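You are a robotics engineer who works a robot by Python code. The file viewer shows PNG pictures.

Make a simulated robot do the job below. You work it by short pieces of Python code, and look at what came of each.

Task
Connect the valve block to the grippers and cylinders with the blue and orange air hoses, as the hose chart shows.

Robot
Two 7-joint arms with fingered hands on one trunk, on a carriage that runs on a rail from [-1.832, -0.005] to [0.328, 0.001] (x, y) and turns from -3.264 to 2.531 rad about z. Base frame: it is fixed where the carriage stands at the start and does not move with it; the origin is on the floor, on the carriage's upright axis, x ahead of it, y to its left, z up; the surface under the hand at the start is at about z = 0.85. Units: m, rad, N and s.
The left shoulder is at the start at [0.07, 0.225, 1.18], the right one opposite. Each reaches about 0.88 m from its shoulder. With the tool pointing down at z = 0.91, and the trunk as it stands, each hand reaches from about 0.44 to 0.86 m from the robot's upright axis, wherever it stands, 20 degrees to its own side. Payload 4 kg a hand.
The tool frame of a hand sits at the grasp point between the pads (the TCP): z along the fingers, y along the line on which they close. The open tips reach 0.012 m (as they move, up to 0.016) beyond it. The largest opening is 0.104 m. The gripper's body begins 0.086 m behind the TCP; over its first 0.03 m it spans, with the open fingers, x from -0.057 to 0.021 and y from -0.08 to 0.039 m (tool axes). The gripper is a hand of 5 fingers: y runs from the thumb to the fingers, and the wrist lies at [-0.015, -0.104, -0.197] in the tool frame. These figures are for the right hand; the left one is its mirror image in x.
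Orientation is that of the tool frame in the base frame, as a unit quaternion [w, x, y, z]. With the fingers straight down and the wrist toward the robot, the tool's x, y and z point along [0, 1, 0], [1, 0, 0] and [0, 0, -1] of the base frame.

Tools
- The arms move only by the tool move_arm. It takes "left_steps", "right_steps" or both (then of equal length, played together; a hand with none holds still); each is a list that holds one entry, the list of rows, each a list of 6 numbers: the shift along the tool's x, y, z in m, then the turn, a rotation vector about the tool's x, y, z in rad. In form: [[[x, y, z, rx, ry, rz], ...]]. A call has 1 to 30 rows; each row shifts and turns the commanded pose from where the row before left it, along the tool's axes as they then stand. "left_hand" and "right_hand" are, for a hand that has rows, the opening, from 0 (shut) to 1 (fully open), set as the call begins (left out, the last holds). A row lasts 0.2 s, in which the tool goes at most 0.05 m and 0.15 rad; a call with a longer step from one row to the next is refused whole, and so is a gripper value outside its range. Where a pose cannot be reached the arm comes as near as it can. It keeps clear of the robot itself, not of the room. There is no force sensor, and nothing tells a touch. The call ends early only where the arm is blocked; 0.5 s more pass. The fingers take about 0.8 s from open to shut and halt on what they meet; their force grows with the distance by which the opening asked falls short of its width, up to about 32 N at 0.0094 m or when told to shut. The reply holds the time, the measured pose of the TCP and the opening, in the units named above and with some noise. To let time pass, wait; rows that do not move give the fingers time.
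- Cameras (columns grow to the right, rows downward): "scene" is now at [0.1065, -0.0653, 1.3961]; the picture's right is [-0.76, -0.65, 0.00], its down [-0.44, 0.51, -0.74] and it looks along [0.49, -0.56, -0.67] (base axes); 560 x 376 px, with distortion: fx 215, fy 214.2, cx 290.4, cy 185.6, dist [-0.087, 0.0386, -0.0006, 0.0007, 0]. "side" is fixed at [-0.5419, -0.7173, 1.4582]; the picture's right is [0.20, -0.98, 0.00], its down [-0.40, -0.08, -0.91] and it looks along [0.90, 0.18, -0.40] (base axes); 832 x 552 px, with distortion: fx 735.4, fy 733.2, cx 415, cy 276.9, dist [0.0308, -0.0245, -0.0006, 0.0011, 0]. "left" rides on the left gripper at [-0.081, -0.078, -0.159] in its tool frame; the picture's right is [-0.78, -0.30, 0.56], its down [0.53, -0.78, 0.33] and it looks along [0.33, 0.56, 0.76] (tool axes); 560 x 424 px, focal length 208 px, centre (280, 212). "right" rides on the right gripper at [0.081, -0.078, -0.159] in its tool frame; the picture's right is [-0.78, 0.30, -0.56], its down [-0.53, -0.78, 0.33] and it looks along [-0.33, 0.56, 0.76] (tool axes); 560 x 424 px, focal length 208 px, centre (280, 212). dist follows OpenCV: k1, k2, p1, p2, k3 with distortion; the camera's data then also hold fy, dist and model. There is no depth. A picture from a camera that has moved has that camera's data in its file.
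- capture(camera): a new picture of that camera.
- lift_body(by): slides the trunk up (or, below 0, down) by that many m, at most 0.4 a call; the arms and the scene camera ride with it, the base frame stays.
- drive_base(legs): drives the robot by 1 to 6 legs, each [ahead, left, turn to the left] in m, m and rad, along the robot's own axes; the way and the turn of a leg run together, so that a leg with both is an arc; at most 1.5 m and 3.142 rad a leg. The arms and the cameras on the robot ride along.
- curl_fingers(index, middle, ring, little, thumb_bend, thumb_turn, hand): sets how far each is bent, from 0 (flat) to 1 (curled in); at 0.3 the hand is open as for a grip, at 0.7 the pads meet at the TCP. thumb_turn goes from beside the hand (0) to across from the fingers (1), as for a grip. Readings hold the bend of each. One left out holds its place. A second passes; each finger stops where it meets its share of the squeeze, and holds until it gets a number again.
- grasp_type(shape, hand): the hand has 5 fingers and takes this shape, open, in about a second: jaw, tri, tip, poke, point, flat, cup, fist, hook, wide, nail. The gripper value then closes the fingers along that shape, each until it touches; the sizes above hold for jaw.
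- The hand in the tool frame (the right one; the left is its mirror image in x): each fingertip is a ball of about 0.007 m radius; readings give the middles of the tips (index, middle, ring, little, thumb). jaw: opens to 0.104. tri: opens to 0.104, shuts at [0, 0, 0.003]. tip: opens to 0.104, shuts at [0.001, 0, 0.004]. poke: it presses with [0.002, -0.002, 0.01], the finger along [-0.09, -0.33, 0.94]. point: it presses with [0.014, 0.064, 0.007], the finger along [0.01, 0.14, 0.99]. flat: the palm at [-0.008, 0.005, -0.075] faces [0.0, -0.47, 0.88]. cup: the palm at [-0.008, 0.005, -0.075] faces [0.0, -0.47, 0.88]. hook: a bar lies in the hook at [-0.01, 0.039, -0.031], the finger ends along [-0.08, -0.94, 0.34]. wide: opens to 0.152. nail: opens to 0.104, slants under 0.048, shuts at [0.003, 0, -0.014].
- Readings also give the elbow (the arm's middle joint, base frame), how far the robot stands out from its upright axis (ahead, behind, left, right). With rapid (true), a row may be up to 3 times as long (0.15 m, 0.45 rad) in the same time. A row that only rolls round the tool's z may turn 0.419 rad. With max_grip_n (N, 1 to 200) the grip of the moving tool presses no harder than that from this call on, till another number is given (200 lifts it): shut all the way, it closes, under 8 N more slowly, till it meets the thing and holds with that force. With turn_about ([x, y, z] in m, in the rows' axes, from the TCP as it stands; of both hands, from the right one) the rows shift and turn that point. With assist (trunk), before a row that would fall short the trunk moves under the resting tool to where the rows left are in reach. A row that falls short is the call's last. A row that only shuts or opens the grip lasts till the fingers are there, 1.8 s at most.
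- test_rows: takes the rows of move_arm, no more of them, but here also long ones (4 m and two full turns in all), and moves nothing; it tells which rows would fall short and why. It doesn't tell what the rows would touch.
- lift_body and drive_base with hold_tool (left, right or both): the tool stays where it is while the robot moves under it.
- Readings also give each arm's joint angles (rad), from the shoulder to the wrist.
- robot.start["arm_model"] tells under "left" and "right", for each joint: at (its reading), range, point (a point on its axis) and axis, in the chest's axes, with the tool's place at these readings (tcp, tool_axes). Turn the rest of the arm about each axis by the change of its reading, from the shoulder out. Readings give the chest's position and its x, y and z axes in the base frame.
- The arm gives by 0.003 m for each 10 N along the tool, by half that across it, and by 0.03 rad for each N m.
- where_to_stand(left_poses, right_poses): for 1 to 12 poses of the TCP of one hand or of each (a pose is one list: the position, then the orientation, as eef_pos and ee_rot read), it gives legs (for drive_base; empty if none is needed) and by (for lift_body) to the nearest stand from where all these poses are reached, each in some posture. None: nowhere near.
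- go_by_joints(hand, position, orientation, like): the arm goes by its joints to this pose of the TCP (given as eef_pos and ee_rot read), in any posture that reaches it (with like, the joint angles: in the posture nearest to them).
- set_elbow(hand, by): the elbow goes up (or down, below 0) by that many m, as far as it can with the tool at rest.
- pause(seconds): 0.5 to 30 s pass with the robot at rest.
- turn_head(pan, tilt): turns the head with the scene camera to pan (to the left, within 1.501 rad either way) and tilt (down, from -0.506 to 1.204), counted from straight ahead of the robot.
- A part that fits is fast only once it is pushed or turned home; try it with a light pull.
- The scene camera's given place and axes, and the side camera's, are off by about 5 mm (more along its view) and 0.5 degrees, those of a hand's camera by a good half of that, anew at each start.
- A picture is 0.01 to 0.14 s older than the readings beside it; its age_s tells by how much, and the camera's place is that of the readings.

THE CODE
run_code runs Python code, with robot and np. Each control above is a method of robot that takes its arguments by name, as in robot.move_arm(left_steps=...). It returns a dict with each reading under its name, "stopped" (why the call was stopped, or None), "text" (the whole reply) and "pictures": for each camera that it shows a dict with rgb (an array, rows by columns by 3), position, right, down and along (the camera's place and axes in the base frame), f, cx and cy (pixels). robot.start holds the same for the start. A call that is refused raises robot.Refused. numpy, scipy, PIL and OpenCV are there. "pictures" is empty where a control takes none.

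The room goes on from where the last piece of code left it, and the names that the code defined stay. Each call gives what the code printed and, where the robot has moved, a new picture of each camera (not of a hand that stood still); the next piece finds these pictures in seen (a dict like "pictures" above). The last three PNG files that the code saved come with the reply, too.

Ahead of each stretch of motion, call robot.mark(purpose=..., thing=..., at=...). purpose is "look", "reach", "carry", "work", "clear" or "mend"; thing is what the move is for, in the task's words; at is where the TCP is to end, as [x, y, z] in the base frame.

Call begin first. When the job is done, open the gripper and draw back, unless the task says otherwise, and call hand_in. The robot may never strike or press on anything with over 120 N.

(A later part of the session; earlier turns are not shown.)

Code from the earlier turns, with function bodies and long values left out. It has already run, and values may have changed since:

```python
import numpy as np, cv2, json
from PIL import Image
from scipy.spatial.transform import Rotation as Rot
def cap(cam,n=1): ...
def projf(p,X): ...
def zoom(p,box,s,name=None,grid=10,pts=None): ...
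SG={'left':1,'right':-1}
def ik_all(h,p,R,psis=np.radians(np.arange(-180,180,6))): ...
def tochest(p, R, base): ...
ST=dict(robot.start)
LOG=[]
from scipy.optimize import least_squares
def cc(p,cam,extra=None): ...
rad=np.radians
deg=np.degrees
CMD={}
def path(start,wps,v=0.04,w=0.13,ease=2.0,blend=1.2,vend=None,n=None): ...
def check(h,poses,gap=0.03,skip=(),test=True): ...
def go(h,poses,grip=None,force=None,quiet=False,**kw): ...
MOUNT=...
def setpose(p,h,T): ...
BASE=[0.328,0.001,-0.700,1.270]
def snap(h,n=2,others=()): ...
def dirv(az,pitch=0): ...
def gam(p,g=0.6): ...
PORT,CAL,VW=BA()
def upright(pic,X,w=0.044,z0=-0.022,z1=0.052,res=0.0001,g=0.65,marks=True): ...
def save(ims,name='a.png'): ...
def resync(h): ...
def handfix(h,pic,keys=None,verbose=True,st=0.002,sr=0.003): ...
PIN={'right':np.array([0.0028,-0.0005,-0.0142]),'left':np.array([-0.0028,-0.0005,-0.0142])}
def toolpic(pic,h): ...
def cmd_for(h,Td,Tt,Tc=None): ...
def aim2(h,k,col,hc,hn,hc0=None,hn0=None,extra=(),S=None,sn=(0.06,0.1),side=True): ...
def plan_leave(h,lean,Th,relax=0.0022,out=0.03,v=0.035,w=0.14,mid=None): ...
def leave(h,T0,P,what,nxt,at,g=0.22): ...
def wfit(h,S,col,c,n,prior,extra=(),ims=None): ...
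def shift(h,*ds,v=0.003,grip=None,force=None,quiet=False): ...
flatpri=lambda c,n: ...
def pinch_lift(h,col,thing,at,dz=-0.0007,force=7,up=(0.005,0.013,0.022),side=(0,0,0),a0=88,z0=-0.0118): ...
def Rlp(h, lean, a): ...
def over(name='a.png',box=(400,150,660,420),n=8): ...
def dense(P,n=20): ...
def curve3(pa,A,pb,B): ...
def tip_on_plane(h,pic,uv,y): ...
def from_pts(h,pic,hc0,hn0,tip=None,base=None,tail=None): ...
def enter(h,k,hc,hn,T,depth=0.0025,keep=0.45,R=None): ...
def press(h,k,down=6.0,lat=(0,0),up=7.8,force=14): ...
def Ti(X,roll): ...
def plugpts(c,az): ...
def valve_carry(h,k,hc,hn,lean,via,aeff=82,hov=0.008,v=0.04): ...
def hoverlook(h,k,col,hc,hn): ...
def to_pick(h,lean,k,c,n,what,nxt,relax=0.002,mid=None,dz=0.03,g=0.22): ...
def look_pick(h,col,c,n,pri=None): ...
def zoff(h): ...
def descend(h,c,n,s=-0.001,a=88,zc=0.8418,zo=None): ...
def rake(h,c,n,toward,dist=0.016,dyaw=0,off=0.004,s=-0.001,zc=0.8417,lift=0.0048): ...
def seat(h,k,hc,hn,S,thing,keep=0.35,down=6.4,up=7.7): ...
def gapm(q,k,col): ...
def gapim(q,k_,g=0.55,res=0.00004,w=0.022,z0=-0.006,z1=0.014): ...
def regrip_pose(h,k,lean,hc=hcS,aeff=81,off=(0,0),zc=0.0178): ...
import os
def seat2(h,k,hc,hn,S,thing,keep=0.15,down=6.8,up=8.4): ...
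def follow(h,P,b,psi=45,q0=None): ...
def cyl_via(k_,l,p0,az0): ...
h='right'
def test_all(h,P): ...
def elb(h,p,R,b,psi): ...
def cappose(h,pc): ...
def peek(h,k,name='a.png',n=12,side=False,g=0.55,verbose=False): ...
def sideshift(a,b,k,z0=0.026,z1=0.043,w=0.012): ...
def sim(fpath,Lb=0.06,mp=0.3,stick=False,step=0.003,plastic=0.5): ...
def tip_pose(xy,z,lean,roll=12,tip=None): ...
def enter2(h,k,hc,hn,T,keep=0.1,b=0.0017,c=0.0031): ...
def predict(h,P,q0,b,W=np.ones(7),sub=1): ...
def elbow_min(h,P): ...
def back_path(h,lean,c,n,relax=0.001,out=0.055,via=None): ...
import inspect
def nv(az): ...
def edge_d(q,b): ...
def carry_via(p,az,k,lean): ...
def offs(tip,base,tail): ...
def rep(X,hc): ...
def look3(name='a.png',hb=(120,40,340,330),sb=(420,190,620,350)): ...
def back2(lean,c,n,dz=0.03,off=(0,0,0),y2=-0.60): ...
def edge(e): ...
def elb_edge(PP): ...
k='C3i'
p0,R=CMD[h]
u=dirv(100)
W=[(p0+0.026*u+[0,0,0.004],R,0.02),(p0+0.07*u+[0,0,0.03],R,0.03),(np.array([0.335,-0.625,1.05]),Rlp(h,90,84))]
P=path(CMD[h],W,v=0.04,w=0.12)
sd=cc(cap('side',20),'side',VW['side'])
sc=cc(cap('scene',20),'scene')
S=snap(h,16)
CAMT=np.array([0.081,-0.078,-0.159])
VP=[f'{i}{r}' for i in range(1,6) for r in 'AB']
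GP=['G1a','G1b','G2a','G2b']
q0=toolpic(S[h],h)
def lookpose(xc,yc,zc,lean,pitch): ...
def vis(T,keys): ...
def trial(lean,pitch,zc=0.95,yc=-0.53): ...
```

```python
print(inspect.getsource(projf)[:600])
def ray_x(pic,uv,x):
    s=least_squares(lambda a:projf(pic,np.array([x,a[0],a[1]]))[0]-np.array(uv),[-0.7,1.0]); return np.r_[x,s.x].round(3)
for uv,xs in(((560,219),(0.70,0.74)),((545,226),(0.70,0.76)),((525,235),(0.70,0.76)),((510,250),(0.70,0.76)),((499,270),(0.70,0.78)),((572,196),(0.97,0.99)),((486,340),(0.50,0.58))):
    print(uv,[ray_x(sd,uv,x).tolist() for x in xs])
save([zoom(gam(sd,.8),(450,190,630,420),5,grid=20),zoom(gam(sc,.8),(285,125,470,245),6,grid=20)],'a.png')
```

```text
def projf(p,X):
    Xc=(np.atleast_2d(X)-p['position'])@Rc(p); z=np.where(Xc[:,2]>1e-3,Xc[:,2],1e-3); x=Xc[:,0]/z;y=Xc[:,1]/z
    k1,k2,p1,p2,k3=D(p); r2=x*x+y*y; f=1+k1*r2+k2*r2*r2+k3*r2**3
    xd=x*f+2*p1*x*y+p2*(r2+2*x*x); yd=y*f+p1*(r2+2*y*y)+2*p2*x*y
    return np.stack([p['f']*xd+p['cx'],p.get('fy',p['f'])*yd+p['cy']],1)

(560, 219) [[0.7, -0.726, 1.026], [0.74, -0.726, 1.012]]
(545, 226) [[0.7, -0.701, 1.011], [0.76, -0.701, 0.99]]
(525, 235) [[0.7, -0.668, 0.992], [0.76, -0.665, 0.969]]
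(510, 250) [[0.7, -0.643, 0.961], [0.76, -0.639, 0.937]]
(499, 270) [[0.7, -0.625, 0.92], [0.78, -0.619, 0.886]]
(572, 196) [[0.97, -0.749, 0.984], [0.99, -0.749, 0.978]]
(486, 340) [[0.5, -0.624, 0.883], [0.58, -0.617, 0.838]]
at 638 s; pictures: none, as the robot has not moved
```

```python
LP=(75,95); Ts=[lookpose(xc,-0.525,0.955,*LP) for xc in (0.54,0.60,0.66,0.82)]
robot.mark(purpose='look',thing='seating of the plugs in the valve block',at=[float(x) for x in Ts[0][0].round(3)])
P=path(CMD[h],[(np.array([0.45,-0.66,1.06]),Rlp(h,83,90)),Ts[0]],v=0.045); print(test_all(h,P)[:40])
go(h,P)
VIEWS=[]
def inspect_here(keys,name='a.png',n=32):
    X=peek(h,keys[0],name=None,n=n); VIEWS.append(X); q=X['q']; ims=[]
    for kk in keys:
        ims.append(np.vstack([upright(q,PORT[kk],w=0.030,z0=-0.016,z1=0.046,res=0.0001,g=0.6,marks=False),gapim(q,kk,res=0.02/300*1.0,w=0.020,z0=-0.006,z1=0.014)[:, :300]]))
    save(ims,name); return X
X=inspect_here(['1A','2A','3A','3B','4A','4B','5A'])
```

```text
every row is in reach
right fingertips a
t=639.5 right at [ 0.5799 -0.6895  1.0503] meas-cmd [3.7263 1.8666 0.7505] [ 0.17  0.24 -0.2 ] fk-cmd [3.1 1.7 0.9] gap 0.0236 q [0.548, -0.01, 1.89, 2.152, 0.749, -0.742, -2.773] elbow [0.6177, -0.1737, 0.9615] chest z 1.2545
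 handfix [1.4 2.2 1. ]
at 640 s; pictures: scene, right, side
```

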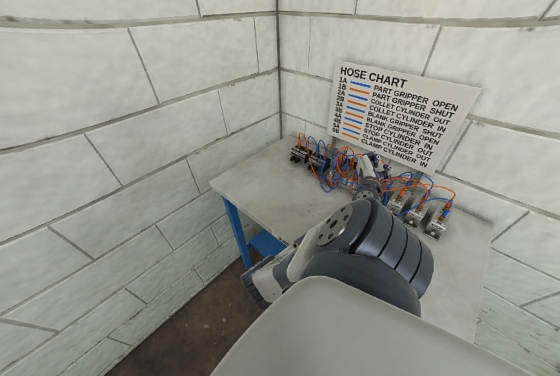

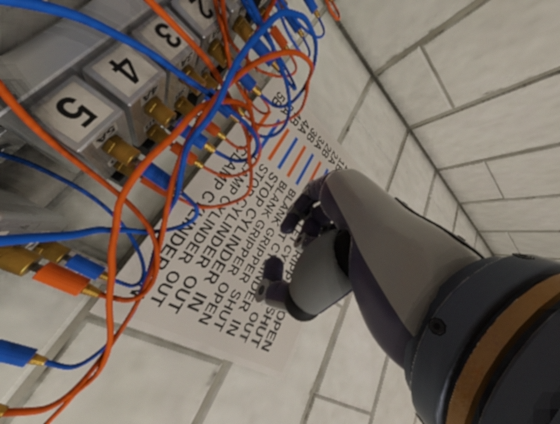

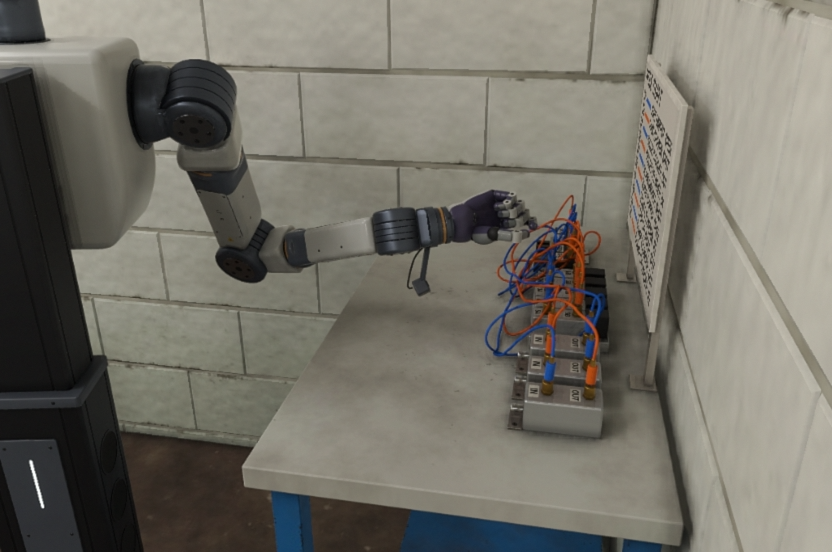

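View /workdir/runs/start0/a.png

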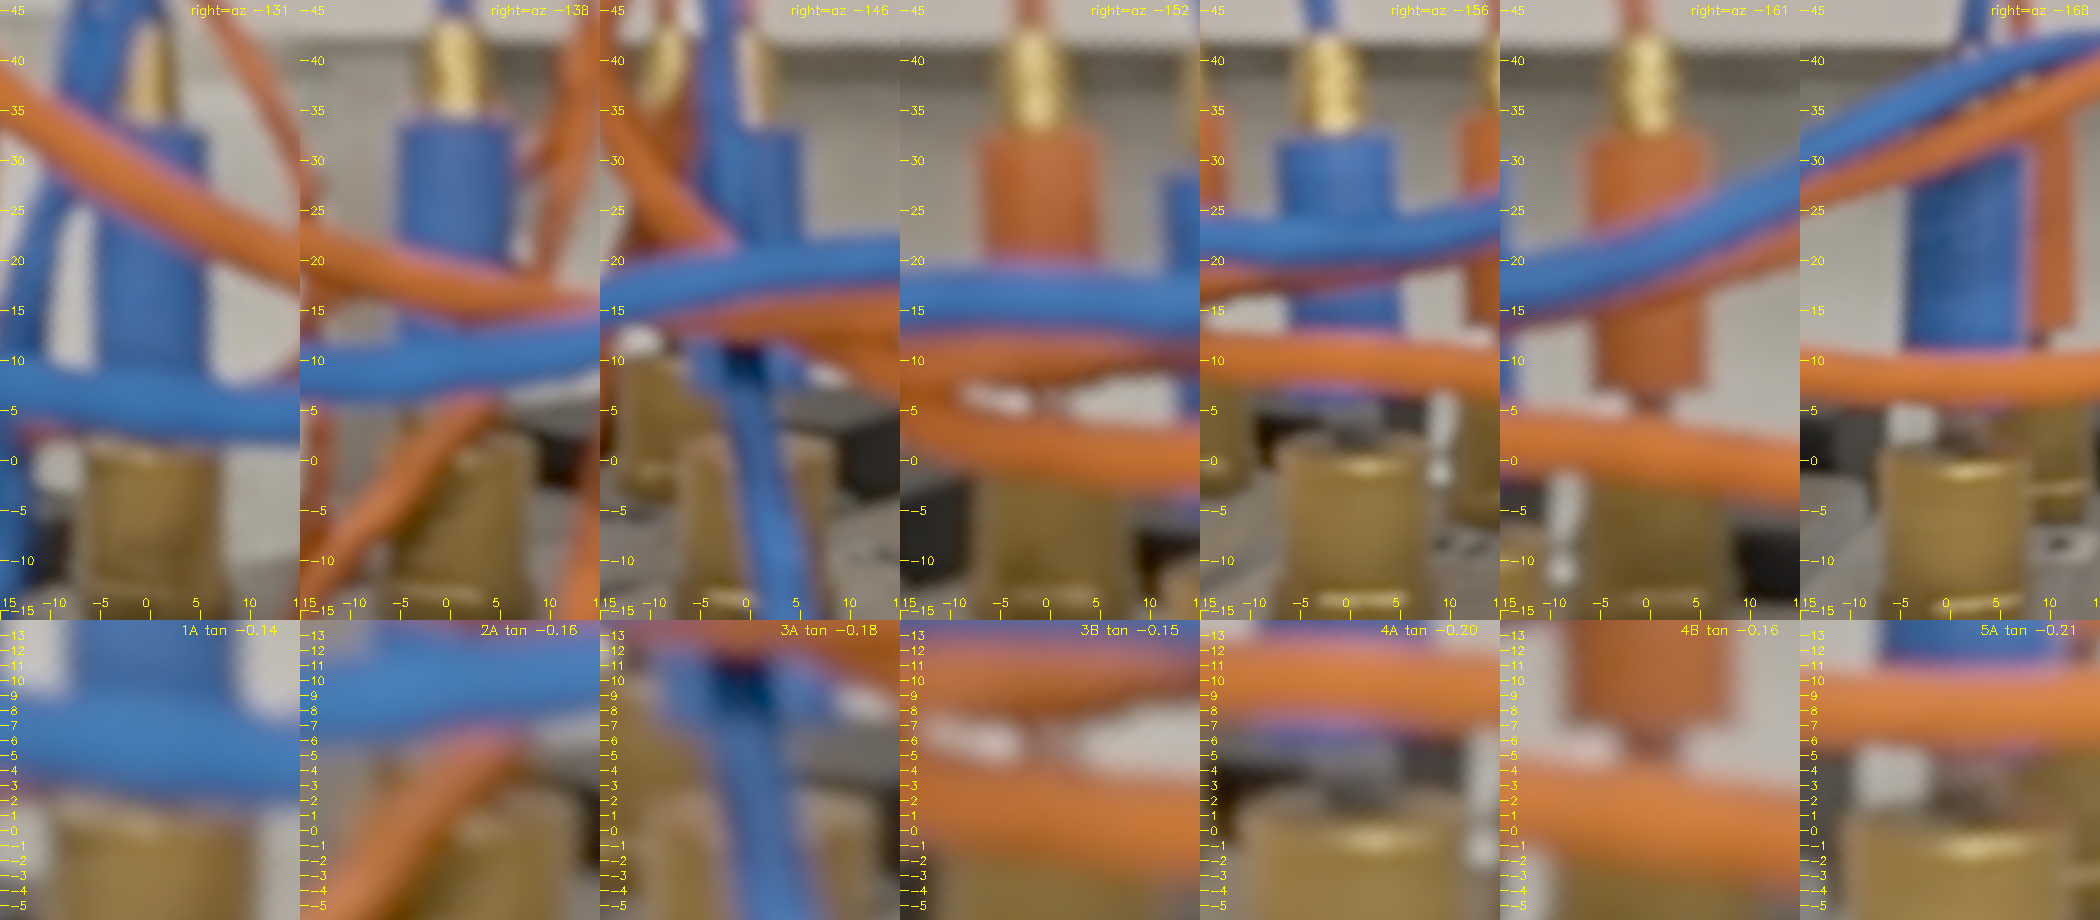

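```python
T=lookpose(0.60,-0.52,0.934,75,100); print(T[0])
P=path(CMD[h],[T],v=0.03); t_=test_all(h,P); print(t_[:200])
if t_.startswith('every'):
    go(h,P)
    X=inspect_here(['1A','2A','2B','3A','3B','4A','5A'],'b.png')
```

```text
[ 0.6385 -0.6779  1.0414]
every row is in reach
right fingertips at the last pose, as now bent (base frame): [[0.662, -0.669, 1.037], [0.649, -0.629, 1.042], [0.649, -0.617, 1.056], [0.649, -0.609, 1.066], [0.625, -0.658, 1.03
t=641.0 right at [ 0.6409 -0.6771  1.041 ] meas-cmd [ 2.4444  0.7506 -0.3795] [ 0.46  0.05 -0.19] fk-cmd [ 2.6  1.4 -1.8] gap 0.0236 q [0.572, -0.101, 1.765, 2.056, 0.881, -0.515, -3.021] elbow [0.6226, -0.1449, 0.9685] chest z 1.2547
 handfix [ 2.2  2.4 -1.6]
at 641 s; pictures: scene, right, side
```

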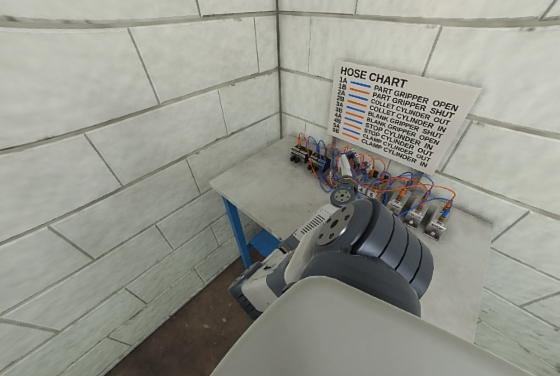

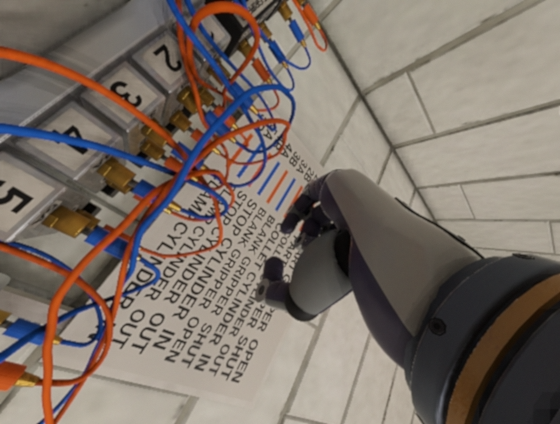

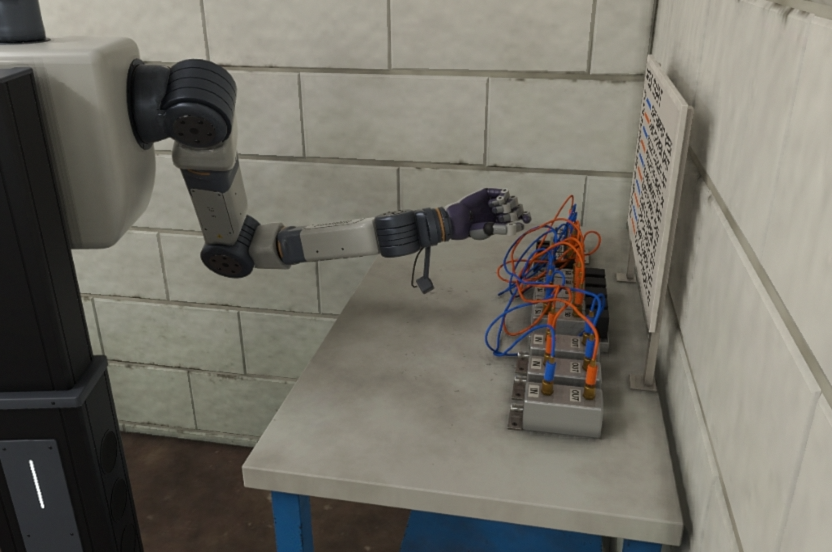

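View /workdir/runs/start0/b.png

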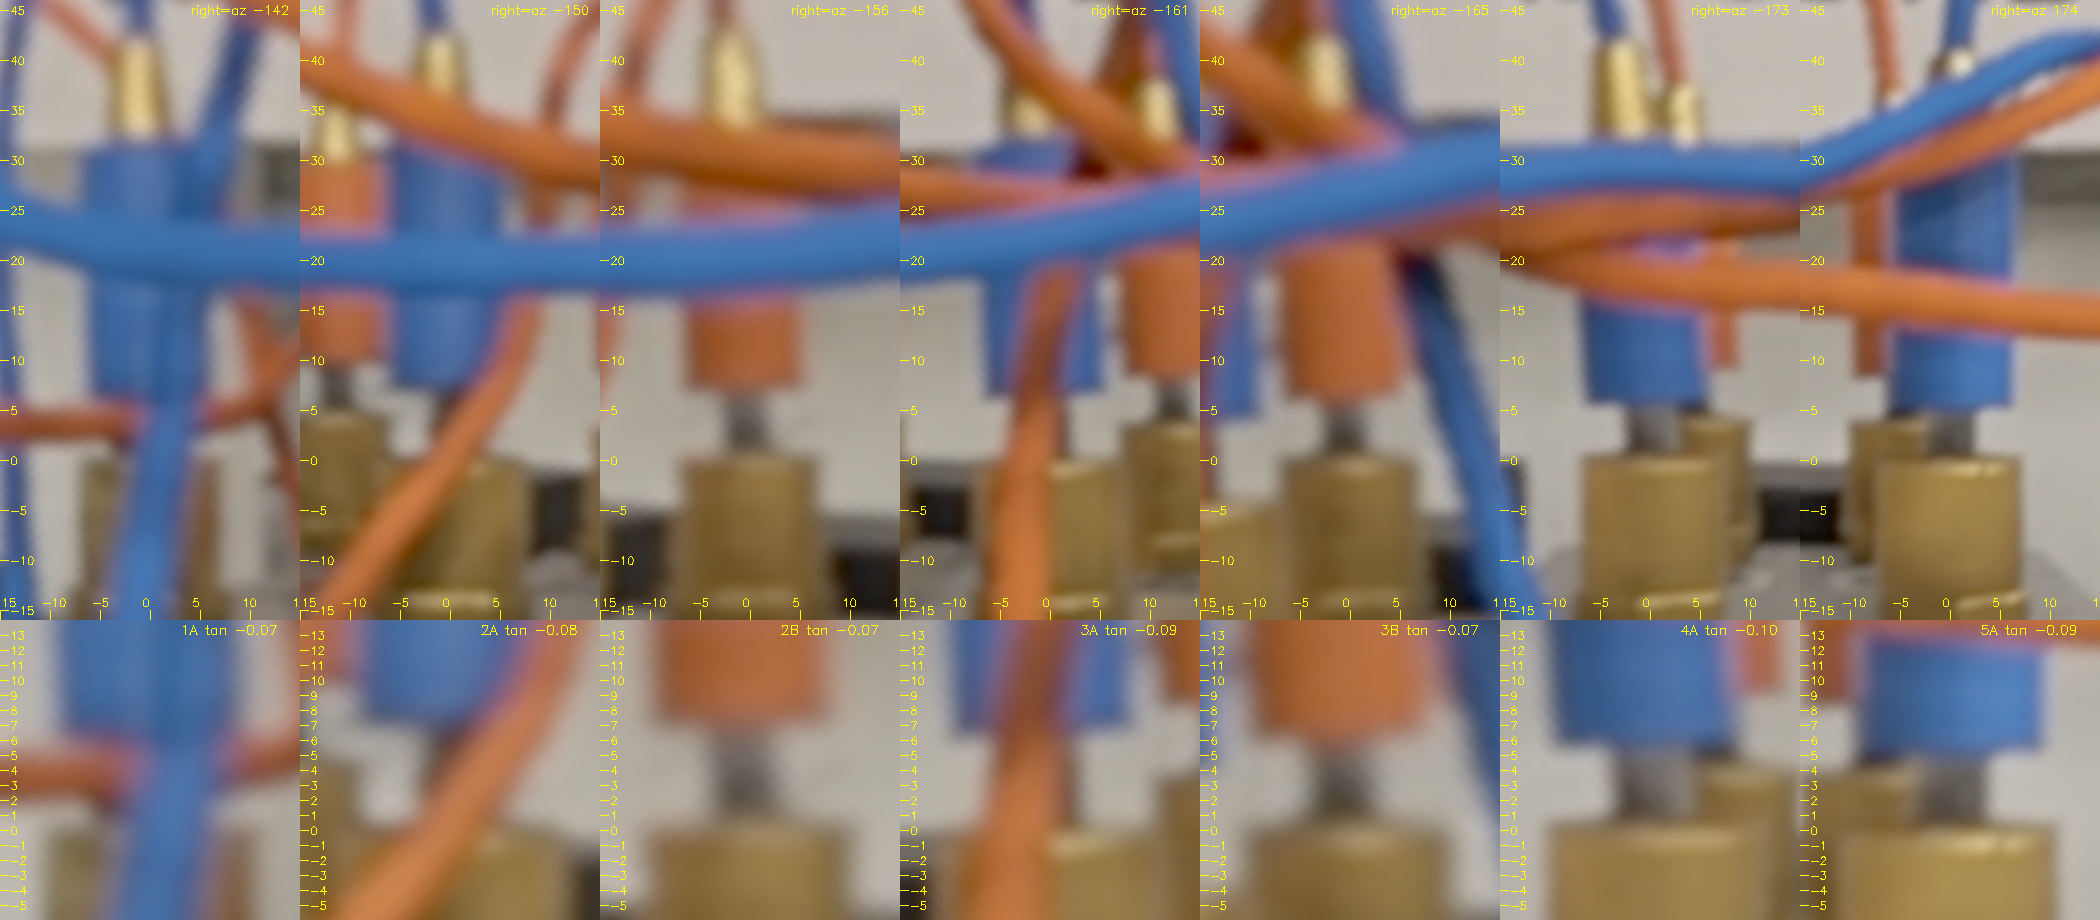

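```python
def gapbig(q,kk,res=0.00005,w=0.020,z0=-0.005,z1=0.012,g=0.7):
    return gapim(q,kk,g=g,res=res,w=w,z0=z0,z1=z1)
def sheet(q,keys,name,ncol=5):
    ims=[gapbig(q,kk) for kk in keys]; H,W=ims[0].shape[:2]; ims=[cv2.resize(i,(W,H)) for i in ims]
    while len(ims)%ncol: ims.append(np.zeros_like(ims[0]))
    save([np.vstack([np.hstack(ims[i:i+ncol]) for i in range(0,len(ims),ncol)])],name)
sheet(X['q'],['1A','2A','3A','4A','5A','1B','2B','3B','4B','5B','G1a','G1b','G2a','G2b','C1o'],'c.png')
```

```text
at 641 s; pictures: c.png
```

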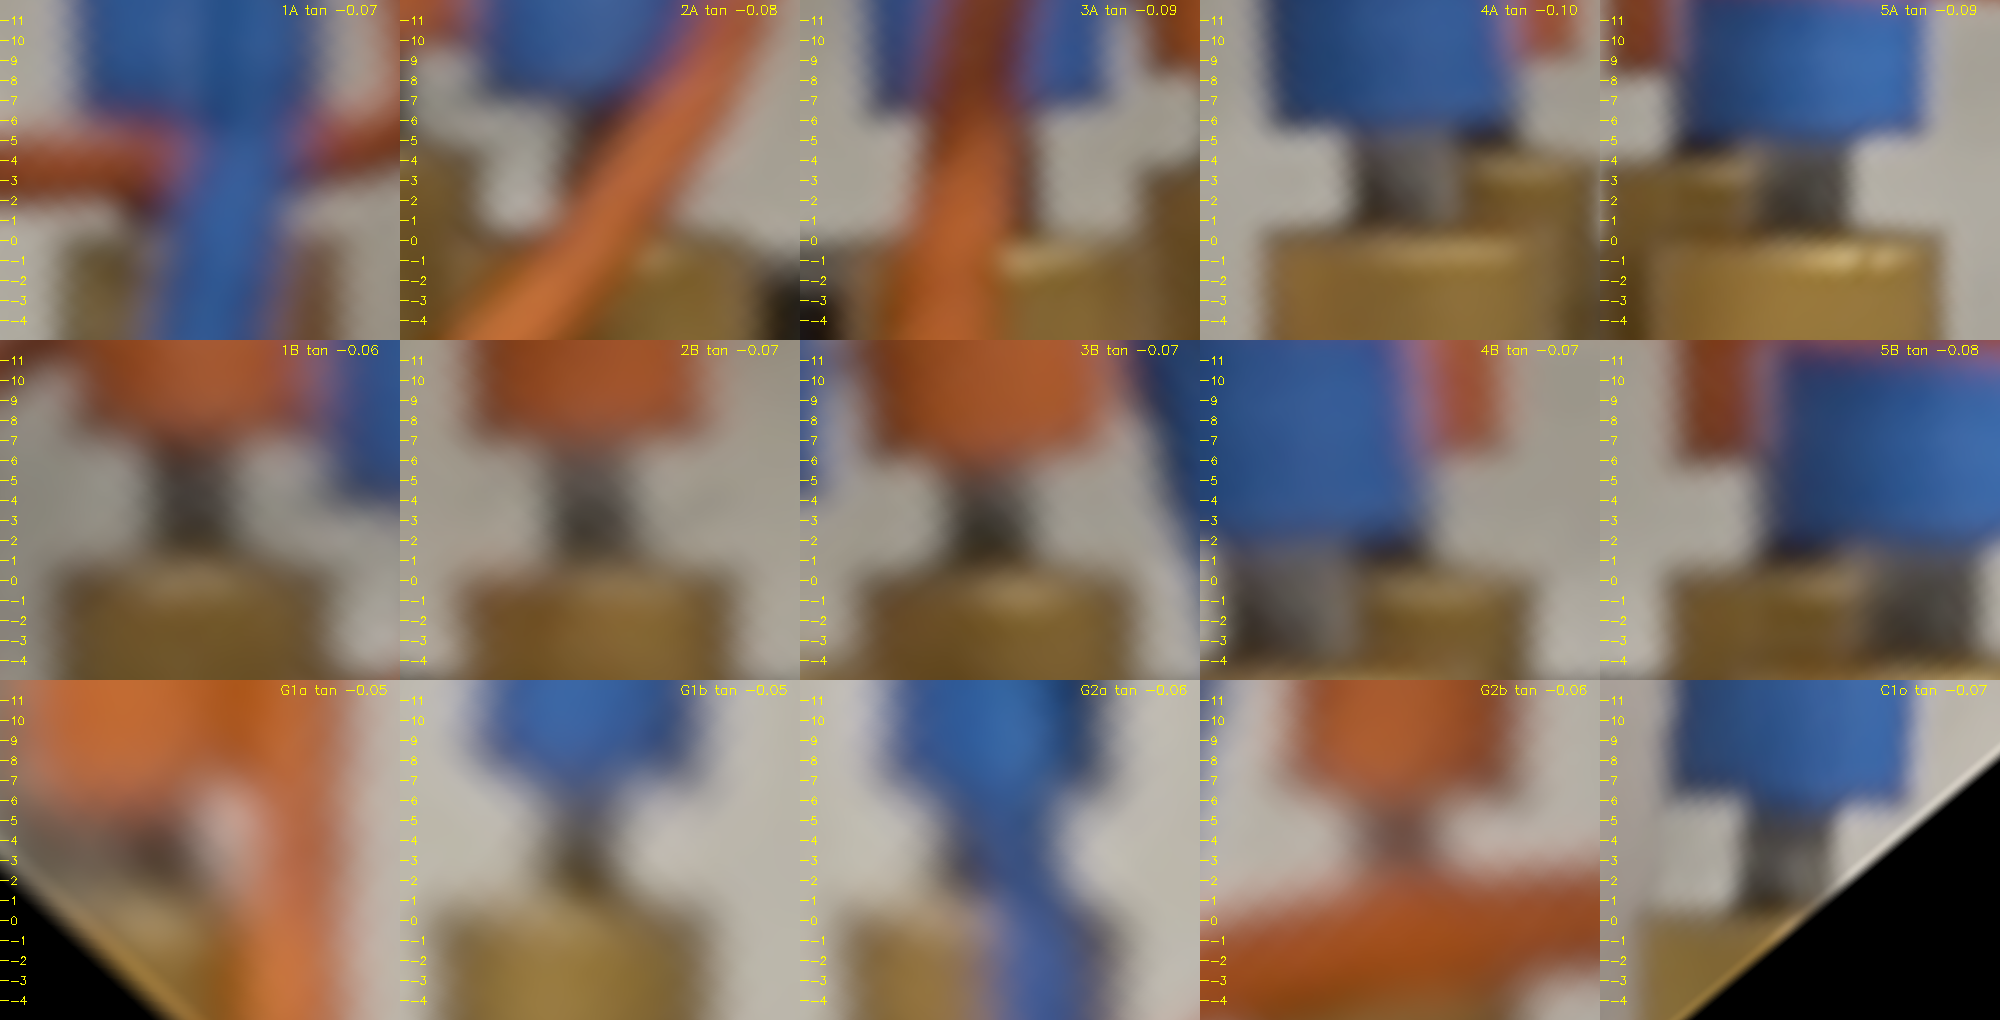

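```python
fs=sorted(os.listdir('pics')); print(len(fs),fs[:6],fs[-6:])
# pushes: where the hand was near a port and commanded lower than measured
def nearest(l,hh):
    p=np.array(l[hh+'_eef_pos']); kk=min(PORT,key=lambda a:np.linalg.norm((PORT[a]-p)[:2])); return kk,np.linalg.norm((PORT[kk]-p)[:2])
for l in LOG:
    if 'cmd' not in l or l['t']>470: continue
    hh,(pc,Rc_)=l['cmd']; p=np.array(l[hh+'_eef_pos']); w,x,y,z=l[hh+'_ee_rot']; R_=Rot.from_quat([x,y,z,w]).as_matrix()
    cen=p+R_@(PIN[hh]+[0.002*SG[hh]*-1*-1*0,0,0.003]); kk=min(PORT,key=lambda a:np.linalg.norm((PORT[a]-cen)[:2]))
    if np.linalg.norm((PORT[kk]-cen)[:2])<0.012 and 0.925<p[2]<0.956:
        print(l['t'],hh[0],kk,'z',round(p[2]*1e3,1),'cmd',round(pc[2]*1e3,1),'give',round((p[2]-pc[2])*1e3,1),'gap',round(l[hh+'_finger_gap']*1e3,1))
```

```text
15414 ['000_left.json', '000_left.png', '000_right.json', '000_right.png', '000_scene.json', '000_scene.png'] ['997_side.json', '997_side.png', '998_side.json', '998_side.png', '999_side.json', '999_side.png']
123.6 r G2a z 943.7 cmd 943.8 give -0.1 gap 7.8
124.8 r G2a z 936.8 cmd 935.8 give 1.0 gap 7.9
126.1 r G2a z 933.4 cmd 931.8 give 1.6 gap 7.2
127.0 r G2a z 931.8 cmd 928.3 give 3.5 gap 5.6
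127.5 r G2a z 931.4 cmd 927.3 give 4.1 gap 5.6
128.8 r G2a z 933.5 cmd 933.8 give -0.3 gap 5.6
129.8 r G2a z 934.6 cmd 936.0 give -1.4 gap 6.1
131.3 r G2a z 942.7 cmd 942.0 give 0.7 gap 6.0
132.6 r G2a z 934.1 cmd 932.0 give 2.1 gap 5.9
133.7 r G2a z 930.6 cmd 924.5 give 6.1 gap 6.1
135.0 r G2a z 933.1 cmd 935.0 give -1.9 gap 5.2
136.4 r G2a z 936.6 cmd 936.6 give 0.0 gap 5.7
137.3 r G2a z 941.7 cmd 942.1 give -0.4 gap 5.4
139.0 r G2a z 930.5 cmd 926.2 give 4.3 gap 5.7
139.9 r G2a z 932.4 cmd 933.7 give -1.3 gap 5.4
140.3 r G2a z 932.1 cmd 931.5 give 0.6 gap 5.2
141.9 r G2a z 932.1 cmd 931.5 give 0.6 gap 23.7
154.1 r G1b z 949.9 cmd 950.3 give -0.4 gap 7.3
155.8 r G1b z 944.6 cmd 944.2 give 0.4 gap 7.3
157.8 r G1b z 941.6 cmd 938.4 give 3.2 gap 6.9
158.9 r G1b z 939.9 cmd 938.1 give 1.8 gap 6.9
160.2 r G1b z 939.2 cmd 934.1 give 5.1 gap 6.2
161.0 r G1b z 939.9 cmd 941.5 give -1.6 gap 6.0
161.3 r G1b z 940.4 cmd 942.5 give -2.1 gap 6.0
162.1 r G1b z 940.3 cmd 939.7 give 0.6 gap 6.0
163.7 r G1b z 939.9 cmd 939.7 give 0.2 gap 23.6
179.7 r G1a z 950.5 cmd 950.8 give -0.3 gap 6.7
180.7 r G1a z 943.8 cmd 942.3 give 1.5 gap 6.6
181.9 r G1a z 940.7 cmd 935.3 give 5.4 gap 6.2
182.8 r G1a z 941.3 cmd 943.3 give -2.0 gap 5.7
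183.2 r G1a z 941.4 cmd 941.3 give 0.1 gap 5.8
184.6 r G1a z 941.5 cmd 941.3 give 0.2 gap 23.6
213.5 l 1B z 953.4 cmd 953.2 give 0.2 gap 8.0
215.0 l 1B z 942.5 cmd 941.5 give 1.0 gap 8.0
216.2 l 1B z 939.1 cmd 935.5 give 3.6 gap 5.7
217.1 l 1B z 941.2 cmd 943.3 give -2.1 gap 5.7
217.6 l 1B z 941.5 cmd 941.5 give 0.0 gap 5.7
218.7 l 1B z 940.1 cmd 941.5 give -1.4 gap 23.5
239.1 l 1A z 951.1 cmd 950.4 give 0.7 gap 6.8
241.2 l 1A z 951.8 cmd 951.4 give 0.4 gap 6.8
242.8 l 1A z 940.8 cmd 938.2 give 2.6 gap 6.8
244.3 l 1A z 937.9 cmd 931.9 give 6.0 gap 6.1
245.1 l 1A z 937.2 cmd 939.7 give -2.5 gap 6.2
245.6 l 1A z 937.4 cmd 937.7 give -0.3 gap 6.2
247.1 l 1A z 937.2 cmd 937.7 give -0.5 gap 23.8
260.5 l 2B z 953.6 cmd 953.3 give 0.3 gap 7.4
262.0 l 2B z 944.0 cmd 942.5 give 1.5 gap 7.4
263.1 l 2B z 939.0 cmd 936.2 give 2.8 gap 7.1
264.0 l 2B z 941.9 cmd 944.1 give -2.2 gap 7.0
264.5 l 2B z 943.2 cmd 941.7 give 1.5 gap 6.9
266.0 l 2B z 942.6 cmd 941.7 give 0.9 gap 23.2
278.7 l 2A z 954.1 cmd 952.3 give 1.8 gap 5.9
280.5 l 2A z 942.4 cmd 941.2 give 1.2 gap 6.4
281.5 l 2A z 938.8 cmd 934.6 give 4.2 gap 6.0
282.4 l 2A z 940.8 cmd 942.3 give -1.5 gap 5.9
282.8 l 2A z 940.9 cmd 939.7 give 1.2 gap 6.0
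284.4 l 2A z 939.2 cmd 939.7 give -0.5 gap 23.5
301.2 l 3B z 951.8 cmd 951.3 give 0.5 gap 7.2
302.8 l 3B z 941.2 cmd 939.5 give 1.7 gap 7.2
304.0 l 3B z 936.6 cmd 933.2 give 3.4 gap 6.6
305.0 l 3B z 939.6 cmd 940.8 give -1.2 gap 6.4
305.4 l 3B z 939.7 cmd 938.8 give 0.9 gap 6.4
307.0 l 3B z 939.8 cmd 938.8 give 1.0 gap 23.8
318.8 l 3A z 951.3 cmd 951.7 give -0.4 gap 7.7
320.7 l 3A z 943.3 cmd 941.4 give 1.9 gap 8.4
321.8 l 3A z 940.0 cmd 935.0 give 5.0 gap 7.4
322.6 l 3A z 941.8 cmd 942.7 give -0.9 gap 7.3
323.0 l 3A z 941.9 cmd 940.7 give 1.2 gap 7.4
324.6 l 3A z 941.3 cmd 940.7 give 0.6 gap 23.0
337.8 l 4B z 952.0 cmd 952.5 give -0.5 gap 7.8
339.4 l 4B z 941.0 cmd 940.4 give 0.6 gap 7.8
340.5 l 4B z 938.4 cmd 934.0 give 4.4 gap 6.9
341.5 l 4B z 941.0 cmd 941.7 give -0.7 gap 6.7
341.9 l 4B z 941.2 cmd 940.2 give 1.0 gap 6.6
343.5 l 4B z 941.3 cmd 940.2 give 1.1 gap 23.4
355.6 l 4A z 951.2 cmd 951.3 give -0.1 gap 8.3
357.3 l 4A z 942.3 cmd 940.7 give 1.6 gap 8.2
358.4 l 4A z 938.3 cmd 934.3 give 4.0 gap 6.0
359.3 l 4A z 939.6 cmd 942.0 give -2.4 gap 5.9
359.6 l 4A z 939.8 cmd 940.7 give -0.9 gap 5.9
361.2 l 4A z 940.9 cmd 940.7 give 0.2 gap 23.6
375.0 l 5B z 952.6 cmd 952.5 give 0.1 gap 8.4
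376.4 l 5B z 941.2 cmd 941.5 give -0.3 gap 8.3
377.4 l 5B z 940.7 cmd 935.1 give 5.6 gap 7.0
378.4 l 5B z 942.9 cmd 943.1 give -0.2 gap 6.9
379.4 l 5B z 942.3 cmd 944.3 give -2.0 gap 7.0
381.2 l 5B z 940.1 cmd 934.1 give 6.0 gap 6.8
382.3 l 5B z 942.0 cmd 943.3 give -1.3 gap 6.7
382.8 l 5B z 942.4 cmd 944.4 give -2.0 gap 6.7
383.3 l 5B z 942.4 cmd 941.9 give 0.5 gap 6.7
384.9 l 5B z 941.6 cmd 941.9 give -0.3 gap 23.2
387.1 l 4A z 940.8 cmd 940.7 give 0.1 gap 23.2
389.0 l 4A z 943.3 cmd 940.7 give 2.6 gap 5.4
390.2 l 4A z 938.4 cmd 933.9 give 4.5 gap 6.4
391.5 l 4A z 941.8 cmd 943.8 give -2.0 gap 6.0
392.4 l 4A z 946.4 cmd 944.6 give 1.8 gap 6.1
393.7 l 4A z 950.4 cmd 949.6 give 0.8 gap 6.2
394.8 l 4A z 942.6 cmd 941.8 give 0.8 gap 6.2
396.0 l 4A z 940.6 cmd 934.1 give 6.5 gap 6.2
397.1 l 4A z 940.7 cmd 942.6 give -1.9 gap 6.2
397.6 l 4A z 940.8 cmd 940.3 give 0.5 gap 6.1
399.1 l 4A z 939.2 cmd 940.3 give -1.1 gap 23.2
411.8 l 5A z 953.3 cmd 953.4 give -0.1 gap 7.9
413.5 l 5A z 943.0 cmd 943.3 give -0.3 gap 7.2
414.4 l 5A z 939.7 cmd 936.5 give 3.2 gap 6.5
415.4 l 5A z 941.8 cmd 944.9 give -3.1 gap 6.4
416.0 l 5A z 942.7 cmd 942.6 give 0.1 gap 6.4
417.6 l 5A z 942.3 cmd 942.6 give -0.3 gap 23.4
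444.3 r C1o z 953.4 cmd 951.6 give 1.8 gap 6.7
446.0 r C1o z 940.3 cmd 938.5 give 1.8 gap 6.6
447.5 r C1o z 939.9 cmd 938.7 give 1.2 gap 6.6
448.6 r C1o z 939.7 cmd 936.3 give 3.4 gap 6.7
449.8 r C1o z 937.1 cmd 930.7 give 6.4 gap 5.7
451.0 r C1o z 934.1 cmd 928.7 give 5.4 gap 5.8
451.9 r C1o z 936.4 cmd 936.0 give 0.4 gap 5.8
452.3 r C1o z 936.8 cmd 934.8 give 2.0 gap 5.8
453.9 r C1o z 936.7 cmd 934.8 give 1.9 gap 23.7
457.9 r 5B z 935.3 cmd 934.2 give 1.1 gap 23.7
459.8 r 5B z 935.7 cmd 934.2 give 1.5 gap 6.6
460.9 r 5B z 937.6 cmd 937.2 give 0.4 gap 6.5
462.8 r 5B z 938.6 cmd 937.2 give 1.4 gap 6.3
463.7 r 5B z 943.5 cmd 941.2 give 2.3 gap 6.3
465.1 r 5B z 937.0 cmd 934.2 give 2.8 gap 6.5
466.1 r 5B z 934.6 cmd 928.7 give 5.9 gap 6.5
467.2 r 5B z 931.7 cmd 925.7 give 6.0 gap 5.8
467.9 r 5B z 932.3 cmd 924.1 give 8.2 gap 5.8
468.9 r 5B z 933.8 cmd 933.1 give 0.7 gap 5.5
at 641 s; pictures: none, as the robot has not moved
```

```python
import json,glob
js=sorted(glob.glob('pics/*_left.json')+glob.glob('pics/*_right.json'),key=lambda f:int(os.path.basename(f).split('_')[0]))
print(len(js)); print(open(js[500]).read()[:900])
```

```text
3062
{"position": [0.9976, -0.579, 0.8869], "right": [0.4743, 0.2413, 0.8466], "down": [-0.8748, 0.0217, 0.484], "along": [0.0984, -0.9702, 0.2214], "f": 208.0, "cx": 280.0, "cy": 212.0, "age_s": 0.035}
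at 641 s; pictures: none, as the robot has not moved
```

```python
recs=[]
for f in js:
    j=json.load(open(f)); hh='left' if 'left' in f else 'right'; idx=int(os.path.basename(f).split('_')[0])
    M=np.stack([j['right'],j['down'],j['along']],1); R_=M@MOUNT[hh][1].T; p_=np.array(j['position'])-R_@MOUNT[hh][0]
    cen=p_+R_@(PIN[hh]+[0,0,0.003]); kk=min(PORT,key=lambda a:np.linalg.norm((PORT[a]-cen)[:2]))
    if np.linalg.norm((PORT[kk]-cen)[:2])<0.012 and 0.925<p_[2]<0.948: recs.append((idx,hh,kk,f,j,os.path.getmtime(f)))
def load(f): return np.array(Image.open(f[:-5]+'.png').convert('RGB'))
groups=[]; prev=None
for r_ in recs:
    im=load(r_[3]).astype(np.float32); sm=cv2.GaussianBlur(im.mean(2),(0,0),1.0)[120:320,150:400]; sm/=sm.mean()
    same=prev is not None and groups[-1]['k']==r_[2] and groups[-1]['h']==r_[1] and np.abs(sm-prev).mean()<0.013
    if not same: groups.append({'k':r_[2],'h':r_[1],'i':r_[0],'sum':0,'js':[]})
    groups[-1]['sum']=groups[-1]['sum']+im; groups[-1]['js'].append(r_[4]); prev=sm
print([(g['k'],g['h'][0],g['i'],len(g['js'])) for g in groups])
```

```text
[('G2a', 'r', 640, 5), ('G2a', 'r', 645, 3), ('G2a', 'r', 667, 5), ('G2a', 'r', 692, 1), ('G2a', 'r', 693, 6), ('G2a', 'r', 717, 7), ('G2a', 'r', 742, 7), ('G2a', 'r', 768, 7), ('G2a', 'r', 793, 1), ('G2a', 'r', 794, 1), ('G2a', 'r', 795, 1), ('G2a', 'r', 796, 1), ('G2a', 'r', 797, 1), ('G2a', 'r', 798, 13), ('G2a', 'r', 829, 17), ('G2a', 'r', 865, 7), ('G2a', 'r', 890, 1), ('G2a', 'r', 891, 1), ('G2a', 'r', 892, 5), ('G2a', 'r', 915, 7), ('G2a', 'r', 941, 5), ('G2a', 'r', 946, 1), ('G2a', 'r', 955, 8), ('G1b', 'r', 1087, 9), ('G1b', 'r', 1122, 9), ('G1b', 'r', 1157, 9), ('G1b', 'r', 1192, 9), ('G1b', 'r', 1227, 7), ('G1b', 'r', 1242, 7), ('G1a', 'r', 1377, 7), ('G1a', 'r', 1392, 7), ('G1a',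 'r', 1407, 7), ('1B', 'l', 1711, 13), ('1B', 'l', 1738, 12), ('1B', 'l', 1764, 13), ('1A', 'l', 2003, 13), ('1A', 'l', 2030, 12), ('1A', 'l', 2056, 13), ('2B', 'l', 2251, 13), ('2B', 'l', 2278, 12), ('2B', 'l', 2304, 13), ('2A', 'l', 2439, 13), ('2A', 'l', 2466, 12), ('2A', 'l', 2492, 13), ('3B', 'l', 2659, 13), ('3B', 'l', 2686, 12), ('3B', 'l', 2712, 13), ('3A', 'l', 2857, 12), ('3A', 'l', 2883, 12), ('3A', 'l', 2909, 13), ('4B', 'l', 3028, 6), ('4B', 'l', 3034, 6), ('4B', 'l', 3054, 12), ('4B', 'l', 3080, 13), ('4A', 'l', 3183, 12), ('4A', 'l', 3209, 12), ('4A', 'l', 3235, 13), ('5B', 'l', 3338, 12), ('5B', 'l', 3364, 12), ('5B', 'l', 3390, 13), ('5B', 'l', 3417, 13), ('5B', 'l', 3456, 13), ('5B', 'l', 3483, 13), ('5B', 'l', 3510, 53), ('4A', 'l', 3637, 13), ('4A', 'l', 3665, 13), ('4A', 'l', 3692, 13), ('4A', 'l', 3719, 13), ('4A', 'l', 3781, 12), ('4A', 'l', 3807, 12), ('4A', 'l', 3833, 13), ('5A', 'l', 3949, 12), ('5A', 'l', 3975, 12), ('5A', 'l', 4001, 13), ('C1o', 'r', 4248, 13), ('C1o', 'r', 4285, 13), ('C1o', 'r', 4322, 13), ('C1o', 'r', 4349, 1), ('C1o', 'r', 4350, 1), ('C1o', 'r', 4351, 1), ('C1o', 'r', 4352, 35), ('C1o', 'r', 4433, 12), ('C1o', 'r', 4456, 13), ('5B', 'r', 4507, 12), ('5B', 'r', 4530, 12), ('5B', 'r', 4553, 4), ('5B', 'r', 4557, 9), ('5B', 'r', 4577, 13), ('5B', 'r', 4601, 25), ('5B', 'r', 4637, 25), ('5B', 'r', 4673, 5), ('5B', 'r', 4678, 20), ('5B', 'r', 4709, 25), ('5B', 'r', 4745, 25), ('5B', 'r', 4781, 24), ('5B', 'r', 4816, 49), ('5B', 'r', 4886, 26), ('5A', 'r', 5098, 13), ('5A', 'r', 5122, 13), ('5A', 'r', 5146, 21), ('5A', 'r', 5178, 22), ('5A', 'r', 5223, 16), ('C1i', 'r', 5404, 13), ('C1i', 'r', 5428, 13), ('C1i', 'r', 5452, 13), ('C1i', 'r', 5483, 13), ('C2o', 'r', 5982, 13), ('C2o', 'r', 6006, 13), ('C2o', 'r', 6030, 11), ('C2o',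 'r', 6041, 2), ('C2o', 'r', 6054, 13), ('C2i', 'r', 6364, 13), ('C2i', 'r', 6388, 13), ('C2i', 'r', 6412, 13), ('C2i', 'r', 6436, 13), ('C3o', 'r', 6741, 13), ('C3o', 'r', 6765, 13), ('C3o', 'r', 6789, 13), ('C3o', 'r', 6813, 13), ('C3i', 'r', 7054, 13), ('C3i', 'r', 7078, 29), ('C3i', 'r', 7135, 13), ('C3i', 'r', 7159, 12), ('C3i', 'r', 7182, 13), ('C3i', 'r', 7206, 13), ('C3i', 'r', 7230, 25)]
at 641 s; pictures: none, as the robot has not moved
```

```python
def gpic(g):
    j={kk:np.mean([x[kk] for x in g['js']],0) for kk in('position','right','down','along')}; j.update(f=208.0,cx=280.,cy=212.)
    j['rgb']=np.clip(g['sum']/len(g['js'])+.5,0,255).astype(np.uint8); hh=g['h']
    M=np.stack([j['right'],j['down'],j['along']],1); U,_,Vt=np.linalg.svd(M); M=U@Vt; R_=M@MOUNT[hh][1].T; p_=j['position']-R_@MOUNT[hh][0]
    j=setpose(j,hh,(p_,R_))
    try: T2,q2=handfix(hh,j,verbose=False)
    except Exception as e: q2=cc(j,hh)
    return q2
def hist(sel,name,ncol=6):
    ims=[]
    for i in sel:
        g=next(g for g in groups if g['i']==i); im=gapim(gpic(g),g['k'],res=0.00006,w=0.020,z0=-0.004,z1=0.012,g=0.6); cv2.putText(im,str(i),(40,14),0,.45,(0,255,0),1); ims.append(im)
    H,W=ims[0].shape[:2]
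    while len(ims)%ncol: ims.append(np.zeros_like(ims[0]))
    save([np.vstack([np.hstack(ims[i:i+ncol]) for i in range(0,len(ims),ncol)])],name)
hist([1711,1738,1764,2003,2030,2056, 2251,2278,2304,2439,2466,2492, 2659,2686,2712,2857,2883,2909, 3034,3054,3080,3949,3975,4001],'a.png')
hist([3338,3364,3390,3417,3456,3483, 3510,4507,4530,4557,4577,4601, 4637,4678,4709,4745,4781,4816, 3183,3209,3235,3637,3665,3692, 3719,3781,3807,3833],'b.png')
```

```text
at 641 s; pictures: a.png, b.png
```

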